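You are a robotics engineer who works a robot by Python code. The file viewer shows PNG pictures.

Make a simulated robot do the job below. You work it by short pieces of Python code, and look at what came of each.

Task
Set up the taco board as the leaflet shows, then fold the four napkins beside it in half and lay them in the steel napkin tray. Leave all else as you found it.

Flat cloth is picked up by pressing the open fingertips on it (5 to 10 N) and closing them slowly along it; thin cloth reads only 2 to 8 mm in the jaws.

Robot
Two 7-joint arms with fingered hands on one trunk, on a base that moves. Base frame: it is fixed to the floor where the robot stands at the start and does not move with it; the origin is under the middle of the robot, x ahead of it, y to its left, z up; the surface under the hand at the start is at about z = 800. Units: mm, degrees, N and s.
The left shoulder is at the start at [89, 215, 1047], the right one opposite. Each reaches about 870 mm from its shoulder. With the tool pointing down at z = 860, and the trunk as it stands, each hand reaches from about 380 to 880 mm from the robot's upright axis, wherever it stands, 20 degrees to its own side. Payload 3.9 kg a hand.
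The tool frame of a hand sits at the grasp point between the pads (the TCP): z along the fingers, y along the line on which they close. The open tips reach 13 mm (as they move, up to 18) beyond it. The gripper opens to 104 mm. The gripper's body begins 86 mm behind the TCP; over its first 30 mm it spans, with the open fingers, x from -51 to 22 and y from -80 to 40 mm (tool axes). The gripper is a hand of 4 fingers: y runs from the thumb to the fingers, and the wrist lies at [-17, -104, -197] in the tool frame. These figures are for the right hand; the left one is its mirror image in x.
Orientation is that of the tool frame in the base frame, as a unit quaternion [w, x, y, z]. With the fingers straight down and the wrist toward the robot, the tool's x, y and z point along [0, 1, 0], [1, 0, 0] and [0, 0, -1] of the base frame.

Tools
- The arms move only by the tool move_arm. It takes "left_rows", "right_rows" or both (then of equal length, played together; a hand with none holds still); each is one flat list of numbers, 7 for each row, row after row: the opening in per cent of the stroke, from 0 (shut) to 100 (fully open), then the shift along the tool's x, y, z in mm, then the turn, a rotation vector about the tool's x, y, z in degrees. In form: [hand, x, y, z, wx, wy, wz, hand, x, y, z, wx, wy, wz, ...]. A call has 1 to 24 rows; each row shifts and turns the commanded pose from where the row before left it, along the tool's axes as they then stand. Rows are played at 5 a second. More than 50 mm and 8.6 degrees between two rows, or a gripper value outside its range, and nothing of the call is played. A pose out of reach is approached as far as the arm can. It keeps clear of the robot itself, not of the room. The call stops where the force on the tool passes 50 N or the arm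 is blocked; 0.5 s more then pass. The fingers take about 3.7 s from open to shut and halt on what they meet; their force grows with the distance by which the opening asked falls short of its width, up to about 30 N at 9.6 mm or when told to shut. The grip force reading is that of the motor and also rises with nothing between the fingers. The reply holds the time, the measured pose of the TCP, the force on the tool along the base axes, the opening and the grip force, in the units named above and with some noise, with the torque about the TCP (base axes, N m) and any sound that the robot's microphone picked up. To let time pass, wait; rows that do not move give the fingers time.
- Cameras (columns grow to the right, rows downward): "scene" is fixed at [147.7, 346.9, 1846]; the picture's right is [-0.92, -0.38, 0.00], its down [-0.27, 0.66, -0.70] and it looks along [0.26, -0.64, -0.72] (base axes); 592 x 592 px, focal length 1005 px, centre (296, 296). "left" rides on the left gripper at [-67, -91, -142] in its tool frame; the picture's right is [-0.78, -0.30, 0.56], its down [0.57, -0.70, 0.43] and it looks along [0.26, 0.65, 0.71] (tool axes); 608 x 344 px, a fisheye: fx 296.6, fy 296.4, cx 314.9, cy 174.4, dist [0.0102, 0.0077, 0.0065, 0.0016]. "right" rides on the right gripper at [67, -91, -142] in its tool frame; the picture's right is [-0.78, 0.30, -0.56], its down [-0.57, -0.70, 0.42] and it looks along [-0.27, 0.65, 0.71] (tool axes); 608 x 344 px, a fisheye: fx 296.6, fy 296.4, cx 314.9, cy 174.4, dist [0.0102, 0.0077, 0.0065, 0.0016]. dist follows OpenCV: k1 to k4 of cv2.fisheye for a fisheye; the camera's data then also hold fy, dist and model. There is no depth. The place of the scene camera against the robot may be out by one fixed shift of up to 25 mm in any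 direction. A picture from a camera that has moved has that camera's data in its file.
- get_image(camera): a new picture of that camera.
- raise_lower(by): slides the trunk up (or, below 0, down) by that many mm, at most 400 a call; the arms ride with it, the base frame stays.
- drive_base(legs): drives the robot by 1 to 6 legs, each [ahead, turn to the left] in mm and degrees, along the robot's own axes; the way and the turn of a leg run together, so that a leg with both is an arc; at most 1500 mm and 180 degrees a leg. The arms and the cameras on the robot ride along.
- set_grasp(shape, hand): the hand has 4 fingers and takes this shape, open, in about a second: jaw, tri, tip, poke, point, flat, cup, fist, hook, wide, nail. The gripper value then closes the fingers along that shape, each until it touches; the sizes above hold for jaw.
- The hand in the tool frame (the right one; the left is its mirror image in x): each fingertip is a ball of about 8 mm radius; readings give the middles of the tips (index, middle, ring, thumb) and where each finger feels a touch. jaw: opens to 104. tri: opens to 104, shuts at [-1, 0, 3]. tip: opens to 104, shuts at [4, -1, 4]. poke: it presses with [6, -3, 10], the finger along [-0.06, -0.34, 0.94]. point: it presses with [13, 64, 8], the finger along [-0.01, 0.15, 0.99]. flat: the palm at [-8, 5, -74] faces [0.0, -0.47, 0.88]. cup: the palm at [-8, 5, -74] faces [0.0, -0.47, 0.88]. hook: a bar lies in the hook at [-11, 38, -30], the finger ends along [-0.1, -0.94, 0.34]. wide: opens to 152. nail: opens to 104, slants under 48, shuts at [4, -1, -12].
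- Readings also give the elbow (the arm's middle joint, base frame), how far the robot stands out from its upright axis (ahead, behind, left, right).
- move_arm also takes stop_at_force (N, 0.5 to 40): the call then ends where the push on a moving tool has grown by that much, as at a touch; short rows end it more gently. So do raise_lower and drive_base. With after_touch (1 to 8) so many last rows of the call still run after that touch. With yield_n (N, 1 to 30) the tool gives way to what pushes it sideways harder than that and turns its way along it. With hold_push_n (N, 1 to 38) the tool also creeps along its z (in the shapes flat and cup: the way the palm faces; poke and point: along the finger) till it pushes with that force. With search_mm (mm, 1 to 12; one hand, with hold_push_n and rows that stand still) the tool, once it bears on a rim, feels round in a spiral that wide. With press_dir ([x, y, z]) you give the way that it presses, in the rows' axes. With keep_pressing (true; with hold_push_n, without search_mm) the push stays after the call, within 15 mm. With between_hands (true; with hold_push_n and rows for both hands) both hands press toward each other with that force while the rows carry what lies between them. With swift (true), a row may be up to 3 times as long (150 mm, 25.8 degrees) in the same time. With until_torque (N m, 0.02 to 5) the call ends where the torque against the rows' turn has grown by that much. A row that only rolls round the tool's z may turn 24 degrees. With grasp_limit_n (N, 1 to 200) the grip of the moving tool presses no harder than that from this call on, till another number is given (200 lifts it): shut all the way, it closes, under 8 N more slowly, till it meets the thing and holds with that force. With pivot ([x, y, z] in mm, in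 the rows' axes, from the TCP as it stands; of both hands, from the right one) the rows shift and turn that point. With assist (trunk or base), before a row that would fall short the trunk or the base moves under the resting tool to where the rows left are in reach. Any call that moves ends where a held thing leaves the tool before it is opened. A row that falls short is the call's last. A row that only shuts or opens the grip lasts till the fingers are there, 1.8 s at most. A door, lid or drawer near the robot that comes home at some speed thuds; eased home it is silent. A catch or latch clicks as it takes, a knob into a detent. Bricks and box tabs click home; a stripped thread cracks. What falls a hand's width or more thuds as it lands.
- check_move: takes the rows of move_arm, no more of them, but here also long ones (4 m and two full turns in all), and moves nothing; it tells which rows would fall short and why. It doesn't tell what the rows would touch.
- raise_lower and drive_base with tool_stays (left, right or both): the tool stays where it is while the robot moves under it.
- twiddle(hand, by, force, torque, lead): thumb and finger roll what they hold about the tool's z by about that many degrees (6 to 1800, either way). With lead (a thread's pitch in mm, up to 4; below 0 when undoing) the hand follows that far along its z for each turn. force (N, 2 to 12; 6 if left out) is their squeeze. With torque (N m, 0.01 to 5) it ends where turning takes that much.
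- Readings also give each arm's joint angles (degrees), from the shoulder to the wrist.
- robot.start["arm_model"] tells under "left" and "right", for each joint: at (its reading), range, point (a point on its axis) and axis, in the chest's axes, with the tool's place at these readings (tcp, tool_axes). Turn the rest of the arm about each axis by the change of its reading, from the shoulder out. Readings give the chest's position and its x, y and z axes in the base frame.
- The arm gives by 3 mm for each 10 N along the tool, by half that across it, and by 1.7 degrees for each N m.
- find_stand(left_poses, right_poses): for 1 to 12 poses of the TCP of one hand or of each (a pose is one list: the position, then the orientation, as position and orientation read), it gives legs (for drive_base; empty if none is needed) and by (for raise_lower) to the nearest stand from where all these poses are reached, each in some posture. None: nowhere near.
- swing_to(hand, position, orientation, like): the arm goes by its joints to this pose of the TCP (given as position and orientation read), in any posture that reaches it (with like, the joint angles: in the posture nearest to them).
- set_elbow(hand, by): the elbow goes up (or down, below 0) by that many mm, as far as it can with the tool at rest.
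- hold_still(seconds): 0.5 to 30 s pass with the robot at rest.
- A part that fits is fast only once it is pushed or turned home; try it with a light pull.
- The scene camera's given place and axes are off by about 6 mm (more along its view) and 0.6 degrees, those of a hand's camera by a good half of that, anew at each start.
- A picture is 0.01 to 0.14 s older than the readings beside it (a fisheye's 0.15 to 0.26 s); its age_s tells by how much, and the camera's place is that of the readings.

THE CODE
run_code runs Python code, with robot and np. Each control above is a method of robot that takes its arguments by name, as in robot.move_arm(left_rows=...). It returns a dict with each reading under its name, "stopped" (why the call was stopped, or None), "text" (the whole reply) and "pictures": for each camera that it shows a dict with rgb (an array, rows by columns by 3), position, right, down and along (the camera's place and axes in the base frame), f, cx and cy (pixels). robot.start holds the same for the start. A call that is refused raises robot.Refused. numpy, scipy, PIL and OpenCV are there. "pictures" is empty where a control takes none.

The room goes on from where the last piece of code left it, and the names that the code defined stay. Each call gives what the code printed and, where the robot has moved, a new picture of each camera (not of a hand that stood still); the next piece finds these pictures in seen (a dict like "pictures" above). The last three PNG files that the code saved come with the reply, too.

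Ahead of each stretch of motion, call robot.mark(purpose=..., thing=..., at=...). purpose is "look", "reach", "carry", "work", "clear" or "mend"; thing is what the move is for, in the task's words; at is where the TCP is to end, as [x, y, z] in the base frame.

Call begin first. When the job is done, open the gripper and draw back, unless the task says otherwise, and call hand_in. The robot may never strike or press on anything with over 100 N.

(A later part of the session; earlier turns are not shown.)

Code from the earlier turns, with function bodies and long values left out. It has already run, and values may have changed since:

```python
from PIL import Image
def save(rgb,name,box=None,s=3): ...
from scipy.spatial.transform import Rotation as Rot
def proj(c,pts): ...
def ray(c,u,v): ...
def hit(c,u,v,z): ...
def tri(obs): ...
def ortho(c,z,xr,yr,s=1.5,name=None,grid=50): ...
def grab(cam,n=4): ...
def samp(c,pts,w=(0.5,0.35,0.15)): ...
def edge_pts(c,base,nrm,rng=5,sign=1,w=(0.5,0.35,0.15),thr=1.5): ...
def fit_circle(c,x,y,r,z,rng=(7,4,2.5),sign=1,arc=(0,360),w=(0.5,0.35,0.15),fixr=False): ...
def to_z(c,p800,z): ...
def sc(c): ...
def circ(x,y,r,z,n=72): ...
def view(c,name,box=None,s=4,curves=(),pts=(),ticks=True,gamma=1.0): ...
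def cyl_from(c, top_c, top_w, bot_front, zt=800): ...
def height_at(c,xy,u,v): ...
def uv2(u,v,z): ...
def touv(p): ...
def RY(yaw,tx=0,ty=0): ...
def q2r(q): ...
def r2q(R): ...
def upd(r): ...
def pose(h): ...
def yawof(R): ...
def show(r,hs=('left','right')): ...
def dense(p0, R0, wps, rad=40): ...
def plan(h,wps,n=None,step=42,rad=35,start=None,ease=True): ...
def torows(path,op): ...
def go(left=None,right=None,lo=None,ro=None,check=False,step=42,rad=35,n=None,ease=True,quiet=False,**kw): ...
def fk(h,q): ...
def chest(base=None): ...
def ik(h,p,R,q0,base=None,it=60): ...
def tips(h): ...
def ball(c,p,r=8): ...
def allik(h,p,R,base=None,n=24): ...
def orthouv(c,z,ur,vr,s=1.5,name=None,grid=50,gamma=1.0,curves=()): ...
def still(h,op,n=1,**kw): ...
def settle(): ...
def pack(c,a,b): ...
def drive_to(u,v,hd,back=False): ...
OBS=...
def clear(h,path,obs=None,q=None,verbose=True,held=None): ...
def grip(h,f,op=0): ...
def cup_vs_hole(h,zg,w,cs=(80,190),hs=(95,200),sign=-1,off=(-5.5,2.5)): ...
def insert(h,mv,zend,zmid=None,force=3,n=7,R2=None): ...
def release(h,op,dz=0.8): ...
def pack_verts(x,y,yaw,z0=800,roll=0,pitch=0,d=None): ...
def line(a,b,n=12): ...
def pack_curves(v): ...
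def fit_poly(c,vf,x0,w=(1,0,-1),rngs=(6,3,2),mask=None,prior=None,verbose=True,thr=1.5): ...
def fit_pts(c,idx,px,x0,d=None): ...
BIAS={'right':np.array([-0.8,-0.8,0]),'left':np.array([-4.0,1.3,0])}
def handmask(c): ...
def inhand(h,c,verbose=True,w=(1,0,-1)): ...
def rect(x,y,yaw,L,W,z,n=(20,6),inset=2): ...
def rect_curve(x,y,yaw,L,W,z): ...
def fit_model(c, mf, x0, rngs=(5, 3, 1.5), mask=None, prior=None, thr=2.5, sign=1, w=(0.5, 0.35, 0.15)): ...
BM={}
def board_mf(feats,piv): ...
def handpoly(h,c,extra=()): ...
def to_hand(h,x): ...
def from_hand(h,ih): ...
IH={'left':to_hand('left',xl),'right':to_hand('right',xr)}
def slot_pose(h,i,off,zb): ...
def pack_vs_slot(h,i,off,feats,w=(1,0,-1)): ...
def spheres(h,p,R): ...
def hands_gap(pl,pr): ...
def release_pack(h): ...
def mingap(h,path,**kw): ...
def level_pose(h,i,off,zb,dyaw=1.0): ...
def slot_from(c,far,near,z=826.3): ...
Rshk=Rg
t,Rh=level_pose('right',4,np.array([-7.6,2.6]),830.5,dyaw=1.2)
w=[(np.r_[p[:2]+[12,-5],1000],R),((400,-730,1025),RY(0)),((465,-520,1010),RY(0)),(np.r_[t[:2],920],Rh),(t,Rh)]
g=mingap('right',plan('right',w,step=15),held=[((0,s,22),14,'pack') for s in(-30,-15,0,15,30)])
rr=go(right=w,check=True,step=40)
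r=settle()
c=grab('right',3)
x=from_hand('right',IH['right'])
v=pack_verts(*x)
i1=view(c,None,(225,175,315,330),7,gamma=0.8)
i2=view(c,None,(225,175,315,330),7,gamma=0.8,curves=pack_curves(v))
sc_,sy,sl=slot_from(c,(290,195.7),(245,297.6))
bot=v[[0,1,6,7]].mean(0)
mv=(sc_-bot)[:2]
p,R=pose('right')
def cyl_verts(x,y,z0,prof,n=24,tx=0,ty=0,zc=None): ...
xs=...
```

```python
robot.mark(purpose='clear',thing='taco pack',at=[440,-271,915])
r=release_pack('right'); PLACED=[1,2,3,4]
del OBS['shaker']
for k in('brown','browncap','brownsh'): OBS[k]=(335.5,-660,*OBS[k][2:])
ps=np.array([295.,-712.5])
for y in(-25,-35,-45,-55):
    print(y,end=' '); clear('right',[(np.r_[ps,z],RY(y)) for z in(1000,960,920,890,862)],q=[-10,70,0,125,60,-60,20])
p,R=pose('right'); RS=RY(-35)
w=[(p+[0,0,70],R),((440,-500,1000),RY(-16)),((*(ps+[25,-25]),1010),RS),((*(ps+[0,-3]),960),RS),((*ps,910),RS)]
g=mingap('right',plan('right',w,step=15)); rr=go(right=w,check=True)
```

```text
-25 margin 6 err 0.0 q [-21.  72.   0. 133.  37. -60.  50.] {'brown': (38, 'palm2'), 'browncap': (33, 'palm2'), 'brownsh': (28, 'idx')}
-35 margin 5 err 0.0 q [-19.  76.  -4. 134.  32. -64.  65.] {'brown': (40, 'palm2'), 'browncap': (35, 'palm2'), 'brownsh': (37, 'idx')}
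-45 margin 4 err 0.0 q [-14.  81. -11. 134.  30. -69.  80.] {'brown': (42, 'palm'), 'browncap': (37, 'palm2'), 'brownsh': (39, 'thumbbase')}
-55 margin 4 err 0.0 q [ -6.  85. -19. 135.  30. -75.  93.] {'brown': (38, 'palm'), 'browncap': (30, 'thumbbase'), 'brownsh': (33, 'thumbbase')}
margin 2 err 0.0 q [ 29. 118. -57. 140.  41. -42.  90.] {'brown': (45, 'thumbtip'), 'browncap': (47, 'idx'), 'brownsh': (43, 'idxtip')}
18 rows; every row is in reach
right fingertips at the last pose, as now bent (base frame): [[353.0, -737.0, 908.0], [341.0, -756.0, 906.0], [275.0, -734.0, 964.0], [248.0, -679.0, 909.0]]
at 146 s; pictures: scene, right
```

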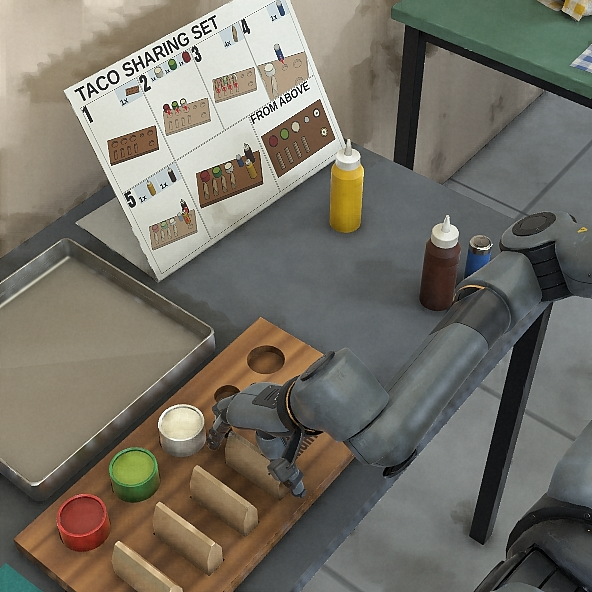

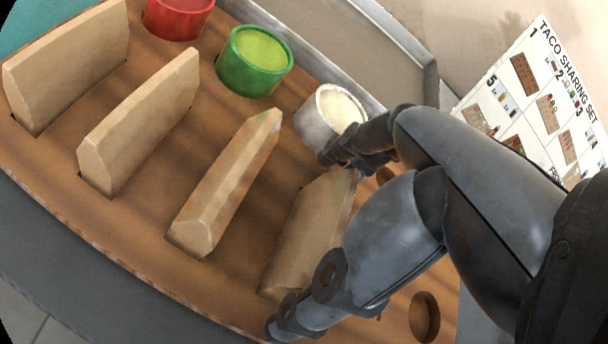

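```python
RS=RY(-25)
w=[(p+[0,0,70],R),((450,-500,1000),RY(-12)),((*(ps+[25,-25]),1005),RS),((*(ps+[0,-3]),955),RS),((*ps,910),RS)]
g=mingap('right',plan('right',w,step=15)); rr=go(right=w,check=True); n=len(plan('right',w))-1
assert g>=20 and 'every row is in reach' in rr['text']
robot.mark(purpose='reach',thing='blue shaker',at=[*ps,862])
r=go(right=w,ro=[100]*4+[52]*(n-4),quiet=True); r=settle(); show(r,('right',))
Rg=grab('right',3)
xs=fit_poly(Rg,lambda x:cyl_verts(x[0],x[1],x[2],[(15.8,0),(15.8,66)],n=36),[*ps,802],w=(-1,0,1),rngs=(5,2,1.5),prior=np.array([0,0,1]),thr=4)
view(Rg,'a.png',(200,150,360,310),6,curves=[circ(*xs[:2],15.8,xs[2]+h) for h in(0,66)]+[circ(*xs[:2],12,xs[2]+81)])
```

```text
margin 3 err 0.0 q [ 33. 120. -62. 139.  43. -33.  79.] {'brown': (40, 'thumbtip'), 'browncap': (39, 'idx'), 'brownsh': (35, 'idxtip')}
18 rows; every row is in reach
right fingertips at the last pose, as now bent (base frame): [[356.0, -727.0, 908.0], [347.0, -748.0, 906.0], [279.0, -738.0, 964.0], [243.0, -688.0, 909.0]]
t 153.1 stopped: None base [-33.7, -215.2, -17.7] chest z 1153.1
right [ 297.3 -713.4  910.3] uv [ 480.3 -605.5  910.3] yaw -24.6 z [-0.001  0.002 -1.   ] F [-0.5, 0.0, -0.2] T [-0.01, -0.09, 0.0] w 54.5 g 0.1 
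   tips [[9.7, 35.2, 3.9], [-11.0, 35.0, 4.2], [-29.6, -7.3, -54.4], [0.1, -36.2, 3.5]] q [-21.4, 75.2, 8.6, 135.4, 45.8, -64.1, 48.3] elbow [-155.1, -709.1, 1085.2]
   left_mean force : [-0.24, 0.42, -0.13]
   right_mean force : [-0.3, 0.14, -0.17]
fit [ 294.5 -711.   802.2] n 52 inl 0.93
at 153 s; pictures: scene, right, a.png
```

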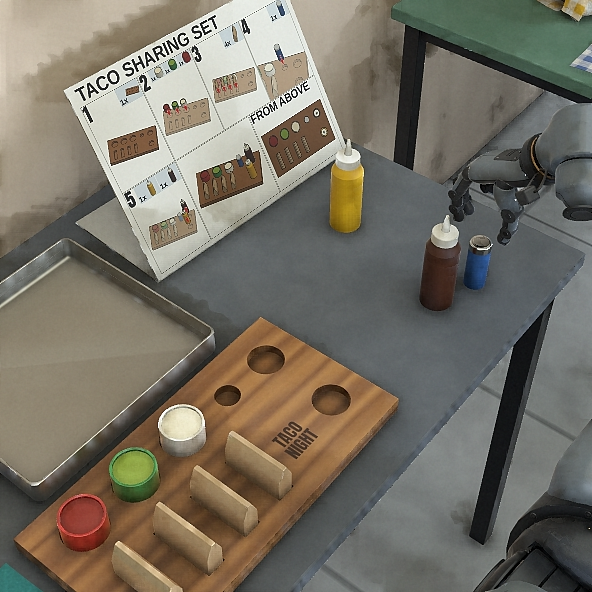

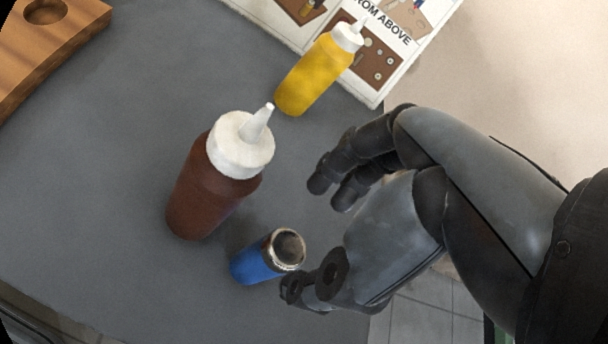

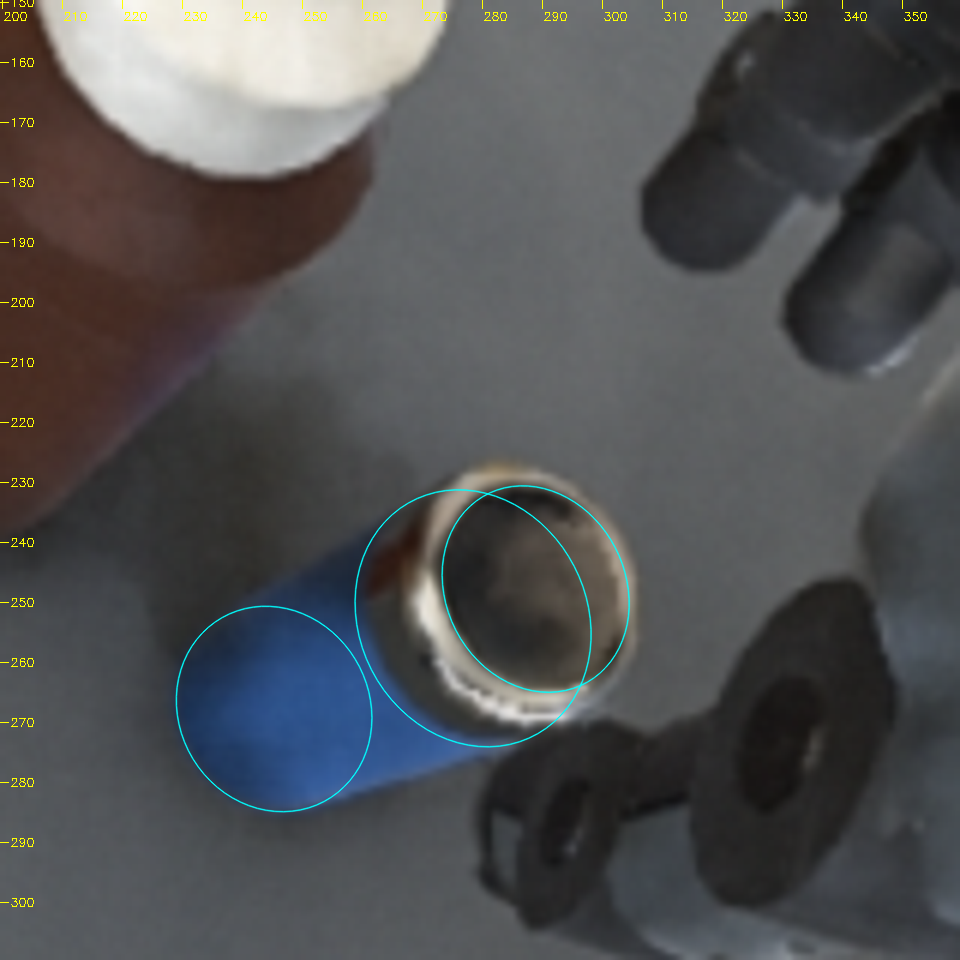

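```python
p,R=pose('right'); tS=np.r_[xs[:2],863]-R.apply(BIAS['right']+[-0.8,-0.8,0])
r=go(right=[(tS+[0,0,30],R),(tS,R)],n=5,rad=8,ro=48,quiet=True)
r=grip('right',7)
def cyl_fit(c,x0,prof,w,rngs=(3,2,1.5),prior=(0,0,1.,.3,.3),thr=3,mask=None):
    return fit_poly(c,lambda x:cyl_verts(x[0],x[1],x[2],prof,n=36,tx=x[3],ty=x[4]),x0,w=w,rngs=rngs,prior=np.array(prior),thr=thr,mask=mask)
if sum(t is not None for t in r['right_touch'])>=3:
    p,R=pose('right'); dzS=p[2]-xs[2]
    Rh=RY(-12); t=np.r_[BM['hs'][:2]+[-6,3],830.5+dzS]-Rh.apply([-1.5,-2.5,0])
    w=[(np.r_[p[:2]+[0,-2],940],R),(np.r_[p[:2]+[15,-15],1045],R),((430,-620,1050),Rh),(np.r_[t[:2],950],Rh),(t,Rh)]
    g=mingap('right',plan('right',w,step=15),held=[((0,0,s),17,'shaker') for s in(0,20,45)]); rr=go(right=w,check=True)
    assert g>=20 and 'every row is in reach' in rr['text']
    robot.mark(purpose='carry',thing='blue shaker',at=[*t[:2],875])
    r=go(right=w,quiet=True); r=settle(); show(r,('right',))
    c=grab('right',3); p,R=pose('right'); cc=p+R.apply([-1.5,-2.5,dzS])
    view(c,'a.png',(200,170,360,330),7,curves=[circ(*cc[:2],15.8,cc[2]),circ(*(BM['hs'][:2]+[-6,3]),17,826.3)],gamma=0.8)
```

```text
t 156.7 stopped: None base [-33.7, -215.2, -17.7] chest z 1153.1
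right [ 296.5 -709.8  863.2] uv [ 478.6 -602.3  863.2] yaw -24.6 z [-0.001  0.002 -1.   ] F [-0.1, 0.4, 0.0] T [-0.06, -0.04, -0.02] w 22.3 g 7.1 
   tips [[7.9, 17.8, 3.9], [-11.1, 20.1, 3.8], [-29.6, -7.2, -61.8], [0.3, -22.6, 2.7]] q [-20.6, 72.5, -0.2, 132.9, 37.4, -59.7, 50.0] elbow [-156.0, -702.9, 1067.9]
   left_mean force : [-0.26, 0.43, -0.1]
   right_mean force : [-0.29, 0.22, -0.09]
   right_touch : [[5.0, 11.9, 3.3], [-9.2, 13.6, 4.7], None, [-1.4, -16.8, 3.9]]
margin 2 err 257.3 q [-64. 145.  60. 114.  52. -47. 110.] {'brown': (31, 'shaker'), 'browncap': (26, 'shaker'), 'brownsh': (21, 'shaker')}
18 rows; every row is in reach
right fingertips at the last pose, as now bent (base frame): [[546.0, -361.0, 887.0], [544.0, -380.0, 887.0], [515.0, -393.0, 953.0], [505.0, -361.0, 888.0]]
t 161.5 stopped: None base [-33.7, -215.2, -17.7] chest z 1150.5
right [ 528.  -365.5  890.8] uv [ 607.6 -207.9  890.8] yaw -11.9 z [ 0.001 -0.002 -1.   ] F [-0.6, -0.1, -0.7] T [0.01, -0.08, 0.01] w 22.1 g 7.1 
   tips [[7.9, 17.8, 3.9], [-11.1, 20.1, 3.8], [-29.1, -5.2, -64.1], [0.3, -22.6, 2.7]] q [58.2, 33.3, -65.5, 105.7, 30.8, -82.7, 74.2] elbow [190.2, -619.0, 1041.8]
   left_mean force : [0.01, 0.18, -0.1]
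   right_mean force : [-0.44, 0.09, -0.86]
   right_touch : [[5.1, 12.0, 3.4], [-8.4, 11.9, 3.6], None, [-1.9, -17.5, 3.2]]
at 162 s; pictures: scene, right, a.png
```

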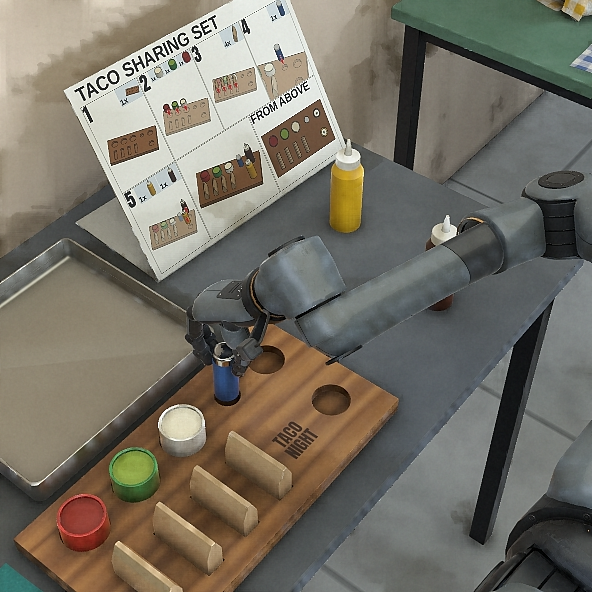

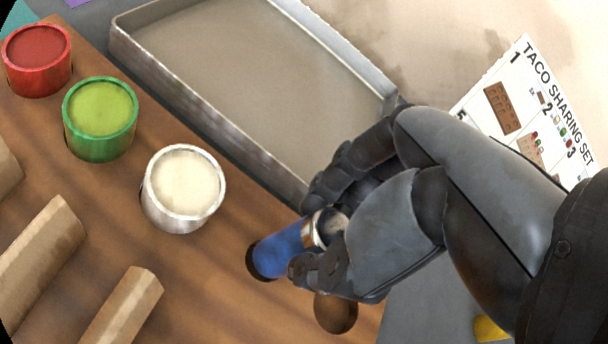

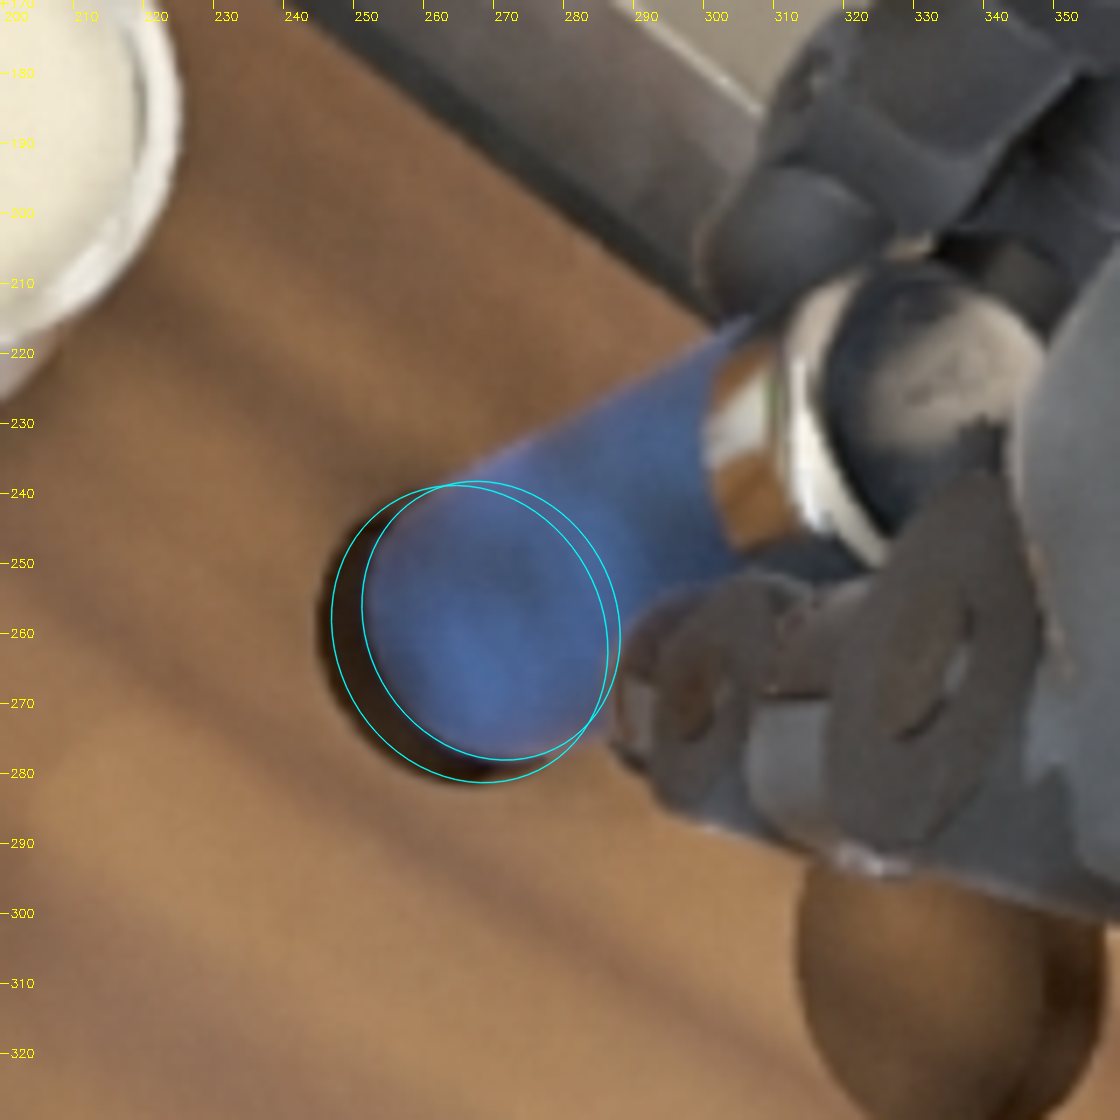

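```python
y=yawof(R)
qh,_,g1=fit_circle(c,*(BM['hs'][:2]+[-7,4]),17.0,826.3,rng=(2,1.5),sign=1,arc=(85+y,215+y),fixr=True)
qc,_,g2=fit_circle(c,*cc[:2],15.8,cc[2],rng=(1.5,1),sign=-1,w=(-.3,0,1),arc=(70+y,220+y),fixr=True)
mv=(qh-qc)[:2]; print(qh.round(1),g1,qc.round(1),g2,cc[2],mv.round(1))
view(c,'a.png',(230,220,310,300),10,curves=[circ(*qc,cc[2]),circ(*qh,826.3)],gamma=0.8)
assert np.linalg.norm(mv)<3.5
z=insert('right',mv,p[2]-24,zmid=p[2]-1.5,n=8)
```

```text
[ 523.3 -364.3   17. ] 1.0 [ 525.4 -366.9   15.8] 1.0 829.8175143397016 [-2.1  2.6]
t 163.7 stopped: stopped in row 8 (right hand): the force on the tool changed by as much as was asked; the commanded pose now lies on the row's line, as far along as the tool got base [-33.7, -215.2, -17.7] chest z 1150.5
right [ 525.6 -362.7  874.1] uv [ 604.5 -205.9  874.1] yaw -11.9 z [ 0.001 -0.002 -1.   ] F [-0.2, 0.6, 0.4] T [-0.07, -0.04, -0.04] w 22.3 g 7.2 
   tips [[7.9, 17.8, 3.9], [-11.1, 20.1, 3.8], [-29.1, -5.2, -64.1], [0.3, -22.6, 2.7]] q [57.5, 33.1, -67.4, 105.1, 29.4, -81.2, 75.4] elbow [188.1, -618.0, 1038.1]
   right_touch : [[4.9, 13.1, 4.2], [-9.4, 14.6, 4.0], None, [-0.4, -17.3, 2.9]]
   right joints allow a turn about the tool's z of : [110.0, -150.0]
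   stopped in row 8 (right hand) : the force on the tool changed by as much as was asked; the commanded pose now lies on the row's line, as far along as the tool got
at 164 s; pictures: scene, right, a.png
```

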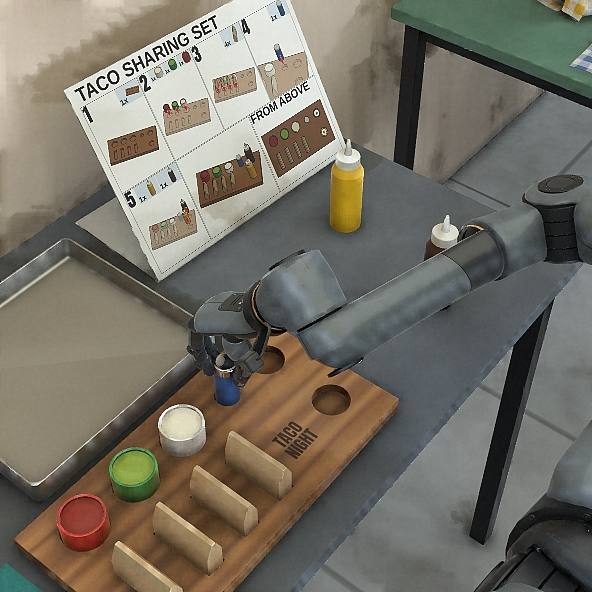

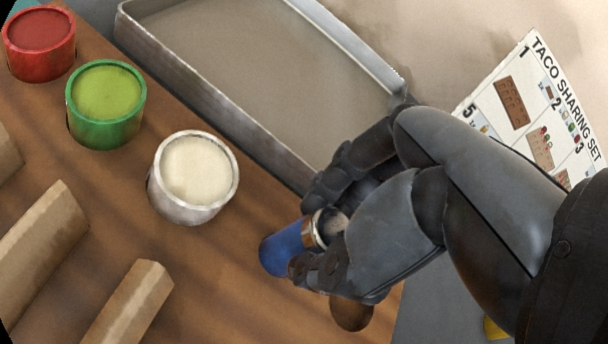

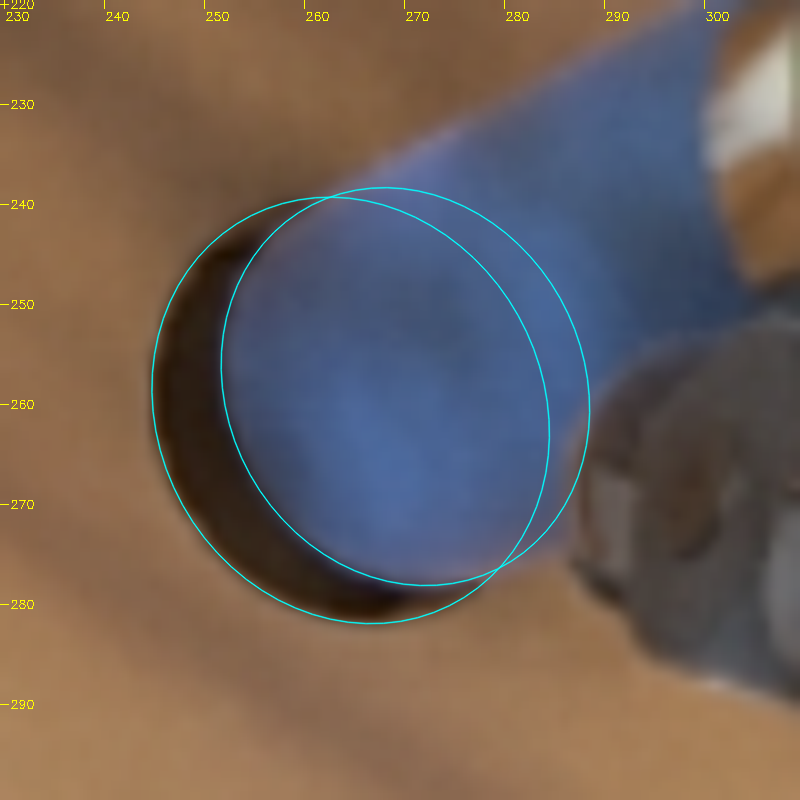

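```python
robot.mark(purpose='clear',thing='blue shaker',at=[526,-363,930])
r=release('right',48,dz=0.5); p,R=pose('right')
pb=np.array([335.5,-659.5]); RBo=RY(8)
w=[(p+[0,0,65],R),((*(pb+[40,60]),1000),RBo),((*pb,1000),RBo),((*pb,950),RBo)]
n=len(plan('right',w,rad=25))-1
g=mingap('right',plan('right',w,step=15,rad=25)[:-6]); rr=go(right=w,check=True,rad=25)
assert 'every row is in reach' in rr['text']
robot.mark(purpose='reach',thing='dark bottle',at=[*pb,898])
r=go(right=w,ro=[48]*2+[72]*(n-2),rad=25,quiet=True); r=settle(); show(r,('right',))
Rg=grab('right',3)
BP=[(24,0),(24,104),(18,117)]
xb=fit_poly(Rg,lambda x:cyl_verts(x[0],x[1],x[2],[(x[3],0),(x[3],104)],n=36),[*pb,802,24],w=(1,-0.5,-0.5),rngs=(5,2,1.5),prior=np.array([0,0,1,0]),thr=2)
qcap,_,g=fit_circle(Rg,*xb[:2],18,933,rng=(4,2,1.5),sign=-1,arc=(230,400)); print('cap',qcap.round(1),g)
view(Rg,'a.png',(180,150,380,330),6,curves=[circ(*xb[:2],xb[3],xb[2]+h) for h in(0,104)]+[circ(*qcap,933)])
```

```text
margin 7 err 0.0 q [ 46. 111. -47. 137.  89. -41.  25.] {'brown': (43, 'thumbtip')}
13 rows; every row is in reach
right fingertips at the last pose, as now bent (base frame): [[366.0, -645.0, 945.0], [368.0, -666.0, 946.0], [332.0, -690.0, 1005.0], [301.0, -664.0, 947.0]]
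t 169.0 stopped: None base [-33.7, -215.2, -17.6] chest z 1150.3
right [ 334.9 -659.   949.7] uv [ 501.7 -542.9  949.7] yaw 7.9 z [ 0.    -0.003 -1.   ] F [-0.2, 0.3, -0.3] T [-0.03, -0.06, -0.03] w 77.1 g 0.0 
   tips [[11.7, 44.6, 4.7], [-10.8, 44.8, 3.9], [-29.8, -6.8, -53.6], [-1.4, -45.8, 3.4]] q [11.8, 117.3, -23.7, 134.6, 88.8, -28.1, 21.6] elbow [-93.9, -708.1, 1276.9]
   left_mean force : [-0.19, 0.32, 0.14]
   right_mean force : [-0.48, 0.12, -0.15]
fit [ 335.2 -657.6  802.    23.6] n 91 inl 0.98
cap [ 334.3 -658.1   17.4] 1.0
at 169 s; pictures: scene, right, a.png
```

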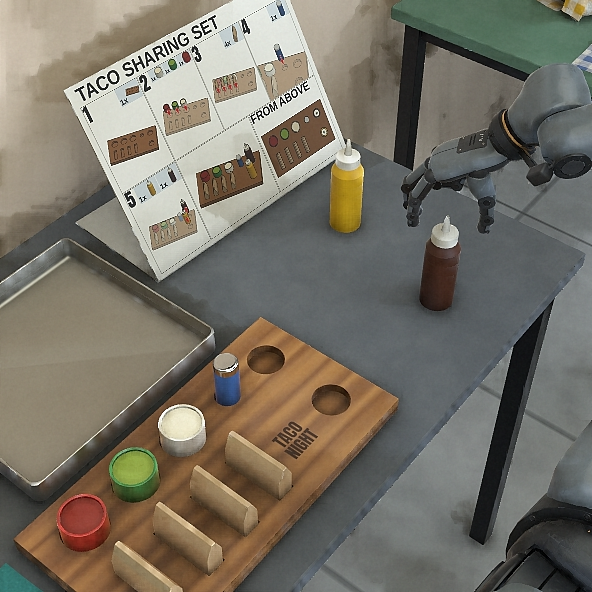

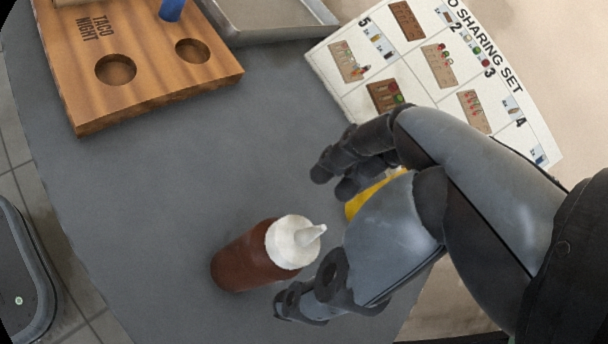

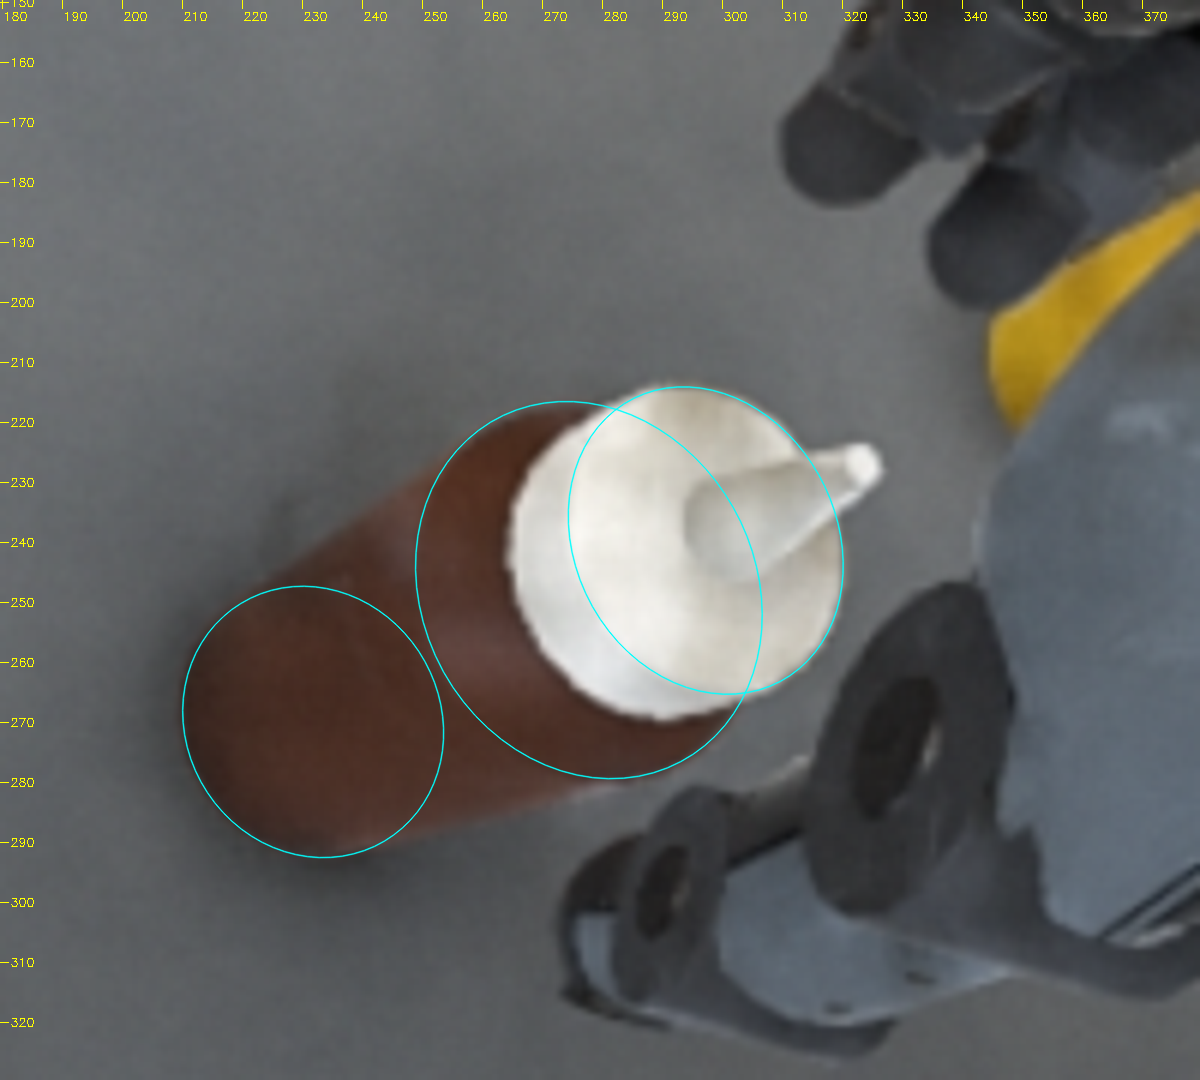

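```python
def bottle_to(hole,xb,yaw,via,off):
    global dzB
    p,R=pose('right'); tS=np.r_[xb[:2],897]-R.apply(BIAS['right']+[-0.5,-1.3,0])
    r=go(right=[(tS+[0,0,35],R),(tS,R)],n=5,rad=8,ro=62,quiet=True)
    r=grip('right',7)
    assert sum(t is not None for t in r['right_touch'])>=3
    p,R=pose('right'); dzB=p[2]-xb[2]
    Rh=RY(yaw); t=np.r_[BM[hole][:2]+off,830.5+dzB]-Rh.apply([-1.3,-2.8,0])
    w=[(np.r_[p[:2],955],R)]+via+[(np.r_[t[:2],955],Rh),(t,Rh)]
    g=mingap('right',plan('right',w,step=15),held=[((0,0,s),25,'bottle') for s in(0,35,70)]); rr=go(right=w,check=True,step=36)
    assert g>=20 and 'every row is in reach' in rr['text']
    robot.mark(purpose='carry',thing={'hb':'dark bottle','hy':'yellow bottle'}[hole],at=[*t[:2],909])
    r=go(right=w,quiet=True,step=36); r=settle(); show(r,('right',))
    c=grab('right',3); p,R=pose('right'); cc=p+R.apply([-1.3,-2.8,dzB])
    view(c,'a.png',(190,190,360,330),7,curves=[circ(*cc[:2],23.8,cc[2]),circ(*(BM[hole][:2]+off),25.1,826.3)],gamma=0.7)
    return c,cc
for k in('brown','browncap','brownsh'): OBS.pop(k)
OBS['shaker']=(524,-365,894,17)
c,cc=bottle_to('hb',np.array([335,-657.8,802]),-5,[],np.array([-6,4.5]))
```

```text
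t 173.1 stopped: None base [-33.7, -215.2, -17.7] chest z 1150.3
right [ 337.1 -656.8  896.5] uv [ 503.2 -540.2  896.5] yaw 7.9 z [-0.003 -0.    -1.   ] F [0.0, 0.3, -0.4] T [-0.01, -0.05, -0.02] w 39.8 g 5.0 
   tips [[9.0, 24.8, 4.2], [-11.6, 26.2, 4.1], [-30.2, -5.8, -61.7], [0.3, -32.1, 3.3]] q [7.2, 105.3, -26.3, 132.7, 70.8, -30.9, 27.6] elbow [-91.9, -729.9, 1216.9]
   left_mean force : [-0.18, 0.31, 0.21]
   right_mean force : [-0.2, 0.35, -0.33]
   right_touch : [[6.9, 20.2, 4.7], [-10.5, 19.6, 3.5], None, [0.3, -25.8, 3.5]]
margin 9 err 0.0 q [ 61.  52. -65. 117.  43. -73.  67.] {'shaker': (33, 'bottle')}
11 rows; every row is in reach
right fingertips at the last pose, as now bent (base frame): [[531.0, -431.0, 922.0], [530.0, -451.0, 922.0], [497.0, -467.0, 988.0], [474.0, -435.0, 923.0]]
t 176.2 stopped: None base [-33.7, -215.2, -17.7] chest z 1150.3
right [ 505.4 -437.7  925.7] uv [ 605.5 -283.6  925.7] yaw -4.9 z [ 0.001 -0.001 -1.   ] F [-0.9, 0.0, -2.2] T [0.01, -0.13, -0.01] w 39.1 g 6.5 
   tips [[9.0, 24.8, 4.2], [-11.6, 26.2, 4.1], [-30.4, -3.3, -63.7], [0.3, -32.1, 3.3]] q [52.0, 46.0, -55.1, 115.6, 37.8, -79.5, 60.1] elbow [141.0, -671.0, 1049.9]
   left_mean force : [-0.19, 0.55, -0.27]
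   right_mean force : [-0.53, 0.17, -2.27]
   right_touch : [[7.9, 20.3, 4.1], [-9.7, 19.8, 4.1], None, [0.2, -25.6, 3.5]]
at 176 s; pictures: scene, right, a.png
```

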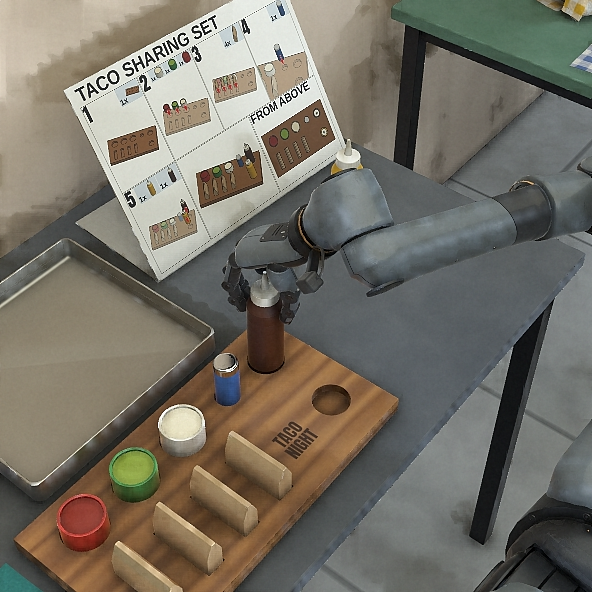

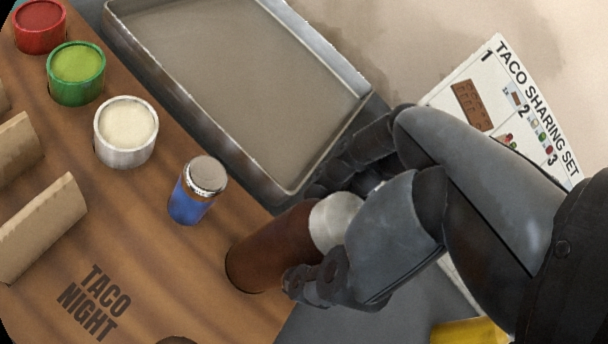

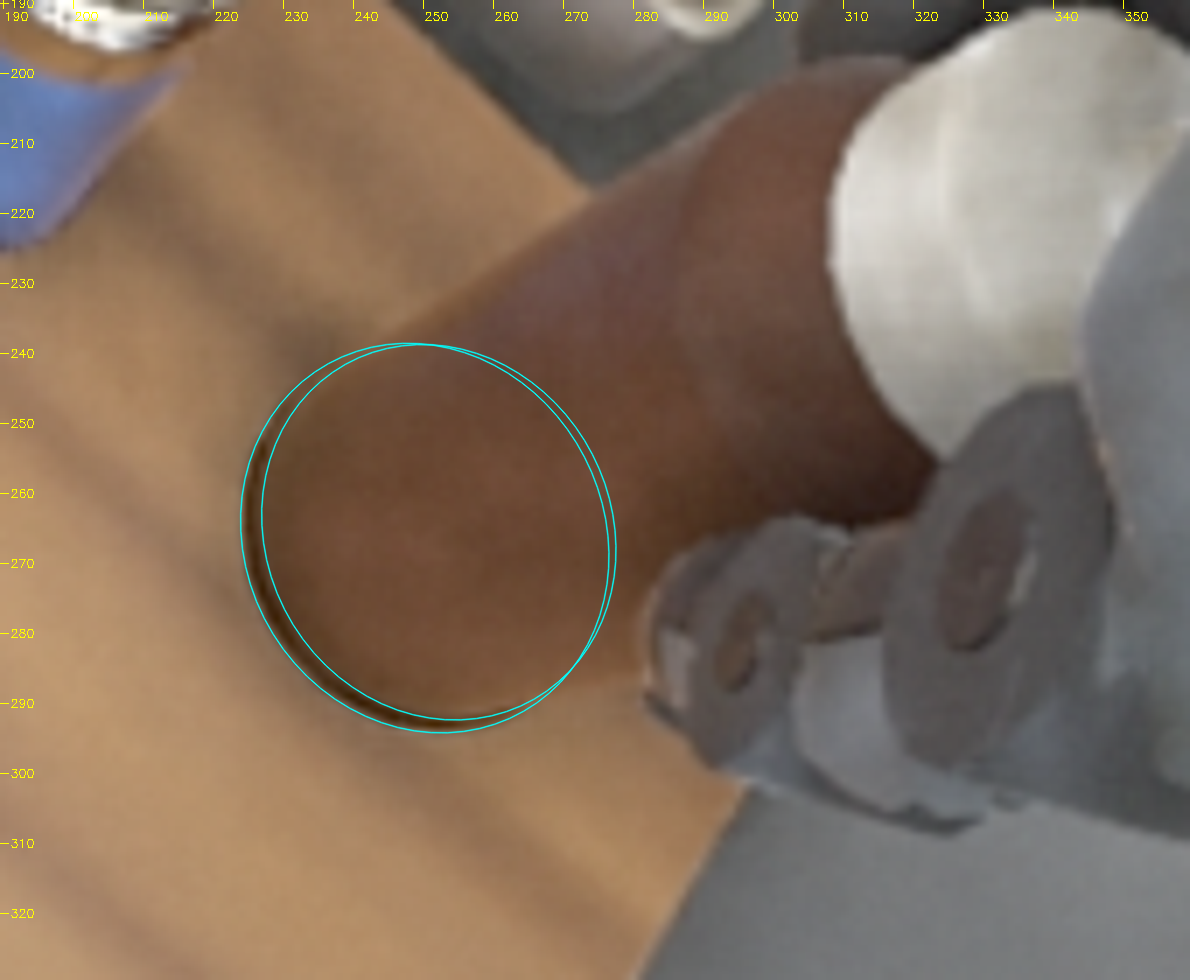

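```python
def bottle_fix(c,cc,hole,off,w=(0.5,0.35,0.15)):
    p,R=pose('right'); y=yawof(R)
    qh,_,g1=fit_circle(c,*(BM[hole][:2]+off),25.1,826.3,rng=(2,1),sign=1,arc=(105+y,200+y),fixr=True)
    qc,_,g2=fit_circle(c,*cc[:2],23.8,cc[2],rng=(1.5,1),sign=-1,w=w,arc=(105+y,200+y),fixr=True)
    mv=(qh-qc)[:2]; print(qh.round(1),g1,qc.round(1),g2,cc.round(1),mv.round(1))
    view(c,'a.png',(205,220,295,310),10,curves=[circ(*qc,cc[2]),circ(*qh,826.3)],gamma=0.7); return mv
mv=bottle_fix(c,cc,'hb',np.array([-6,4.5])); p,R=pose('right')
assert np.linalg.norm(mv)<3
z=insert('right',mv*0.8,p[2]-25,zmid=p[2]-1.5,n=8)
```

```text
[ 503.  -439.2   25.1] 1.0 [ 502.6 -438.3   23.8] 1.0 [ 502.6 -438.9  831.2] [ 0.5 -0.9]
t 178.3 stopped: stopped in row 8 (right hand): the force on the tool changed by as much as was asked; the commanded pose now lies on the row's line, as far along as the tool got base [-33.7, -215.2, -17.7] chest z 1150.6
right [ 506.  -438.7  908.4] uv [ 606.3 -284.4  908.4] yaw -4.9 z [-0.    -0.003 -1.   ] F [-0.5, 0.0, -1.3] T [0.0, -0.09, -0.01] w 39.2 g 7.2 
   tips [[9.0, 24.8, 4.2], [-11.6, 26.2, 4.1], [-30.4, -3.3, -63.7], [0.9, -32.4, 3.4]] q [51.1, 46.1, -56.9, 114.7, 36.2, -77.3, 60.7] elbow [137.9, -671.1, 1046.1]
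   right_touch : [[6.8, 20.2, 3.8], [-10.8, 19.3, 3.7], None, [1.4, -25.9, 3.1]]
   right joints allow a turn about the tool's z of : [120.0, -210.0]
   stopped in row 8 (right hand) : the force on the tool changed by as much as was asked; the commanded pose now lies on the row's line, as far along as the tool got
at 178 s; pictures: scene, right, a.png
```

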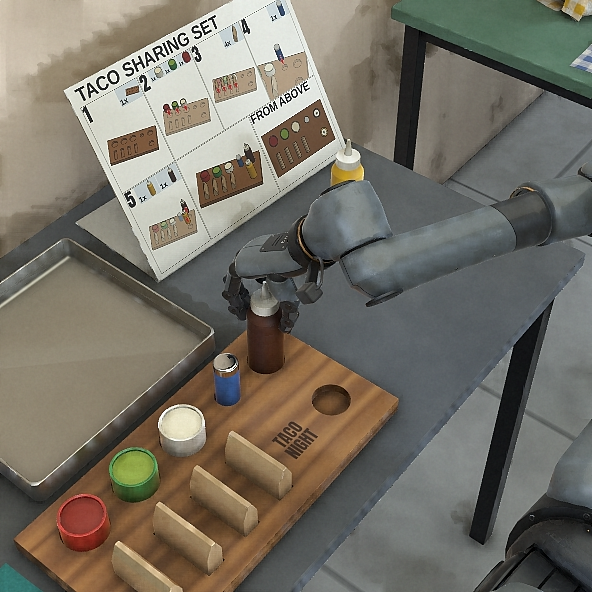

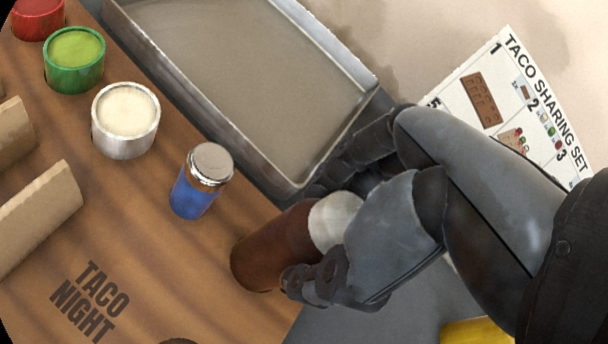

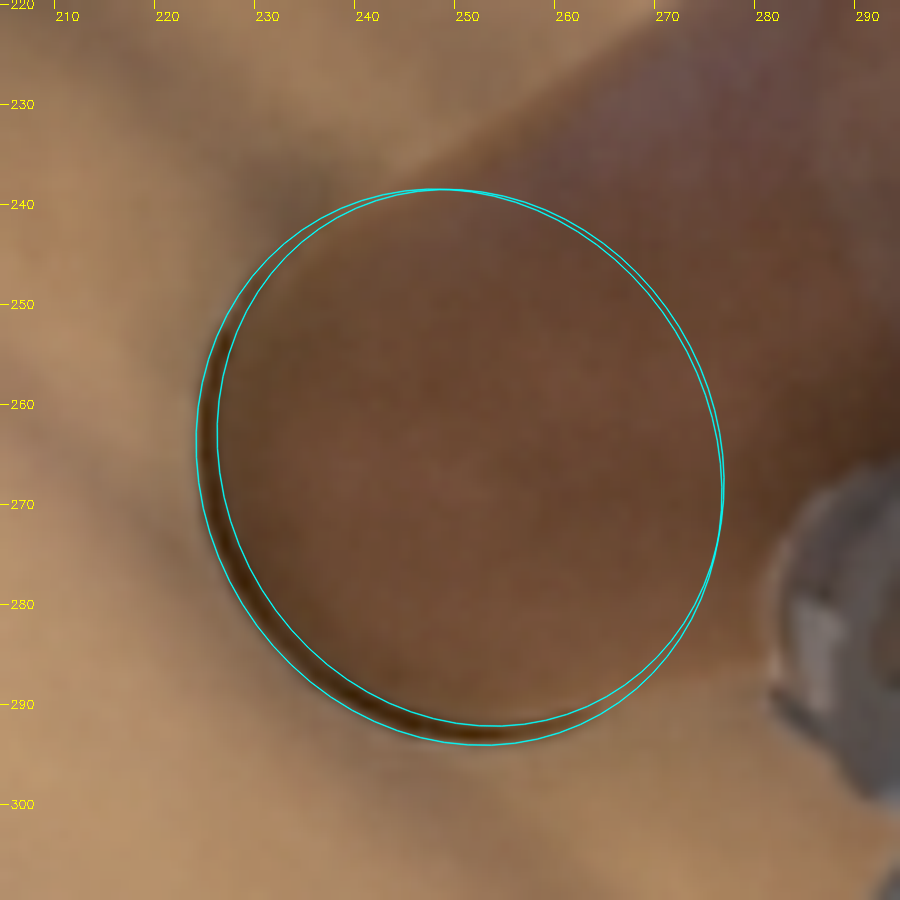

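```python
robot.mark(purpose='clear',thing='dark bottle',at=[506,-439,1010])
r=release('right',66,dz=0.8); p,R=pose('right')
py=np.array([514.5,-761.]); RBo=RY(0)
w=[(np.r_[p[:2],1015],R),((*py,1005),RBo),((*py,950),RBo)]
rr=go(right=w,check=True,rad=22); assert 'every row is in reach' in rr['text']
robot.mark(purpose='reach',thing='yellow bottle',at=[*py,897])
r=go(right=w,ro=72,rad=22,quiet=True); r=settle(); show(r,('right',))
Rg=grab('right',3)
xb=fit_poly(Rg,lambda x:cyl_verts(x[0],x[1],x[2],[(x[3],0),(x[3],104)],n=36),[*py,802,24],w=(0.5,0.5,-1),rngs=(6,2,1.5),prior=np.array([0,0,1,0]),thr=3)
view(Rg,'a.png',(180,150,380,330),6,curves=[circ(*xb[:2],xb[3],xb[2]+h) for h in(0,104)]+[circ(*xb[:2],17.5,933)])
```

```text
13 rows; every row is in reach
right fingertips at the last pose, as now bent (base frame): [[556.0, -750.0, 946.0], [556.0, -772.0, 946.0], [507.0, -791.0, 1004.0], [471.0, -761.0, 947.0]]
t 183.5 stopped: None base [-33.7, -215.2, -17.6] chest z 1151.3
right [ 513.7 -761.2  950.1] uv [ 701.6 -592.6  950.1] yaw 0.0 z [ 0.     0.003 -1.   ] F [-0.4, 0.2, -0.6] T [-0.02, -0.1, -0.02] w 76.2 g 0.1 
   tips [[11.1, 44.8, 4.5], [-11.0, 44.5, 3.9], [-29.6, -7.0, -54.2], [0.1, -46.0, 2.2]] q [45.2, 64.7, -33.7, 86.8, 71.4, -62.6, 6.9] elbow [64.1, -725.0, 1094.0]
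   left_mean force : [0.06, 0.6, 0.12]
   right_mean force : [-0.34, 0.26, -0.58]
fit [ 514.7 -760.3  801.7   23.6] n 92 inl 1.0
at 183 s; pictures: scene, right, a.png
```

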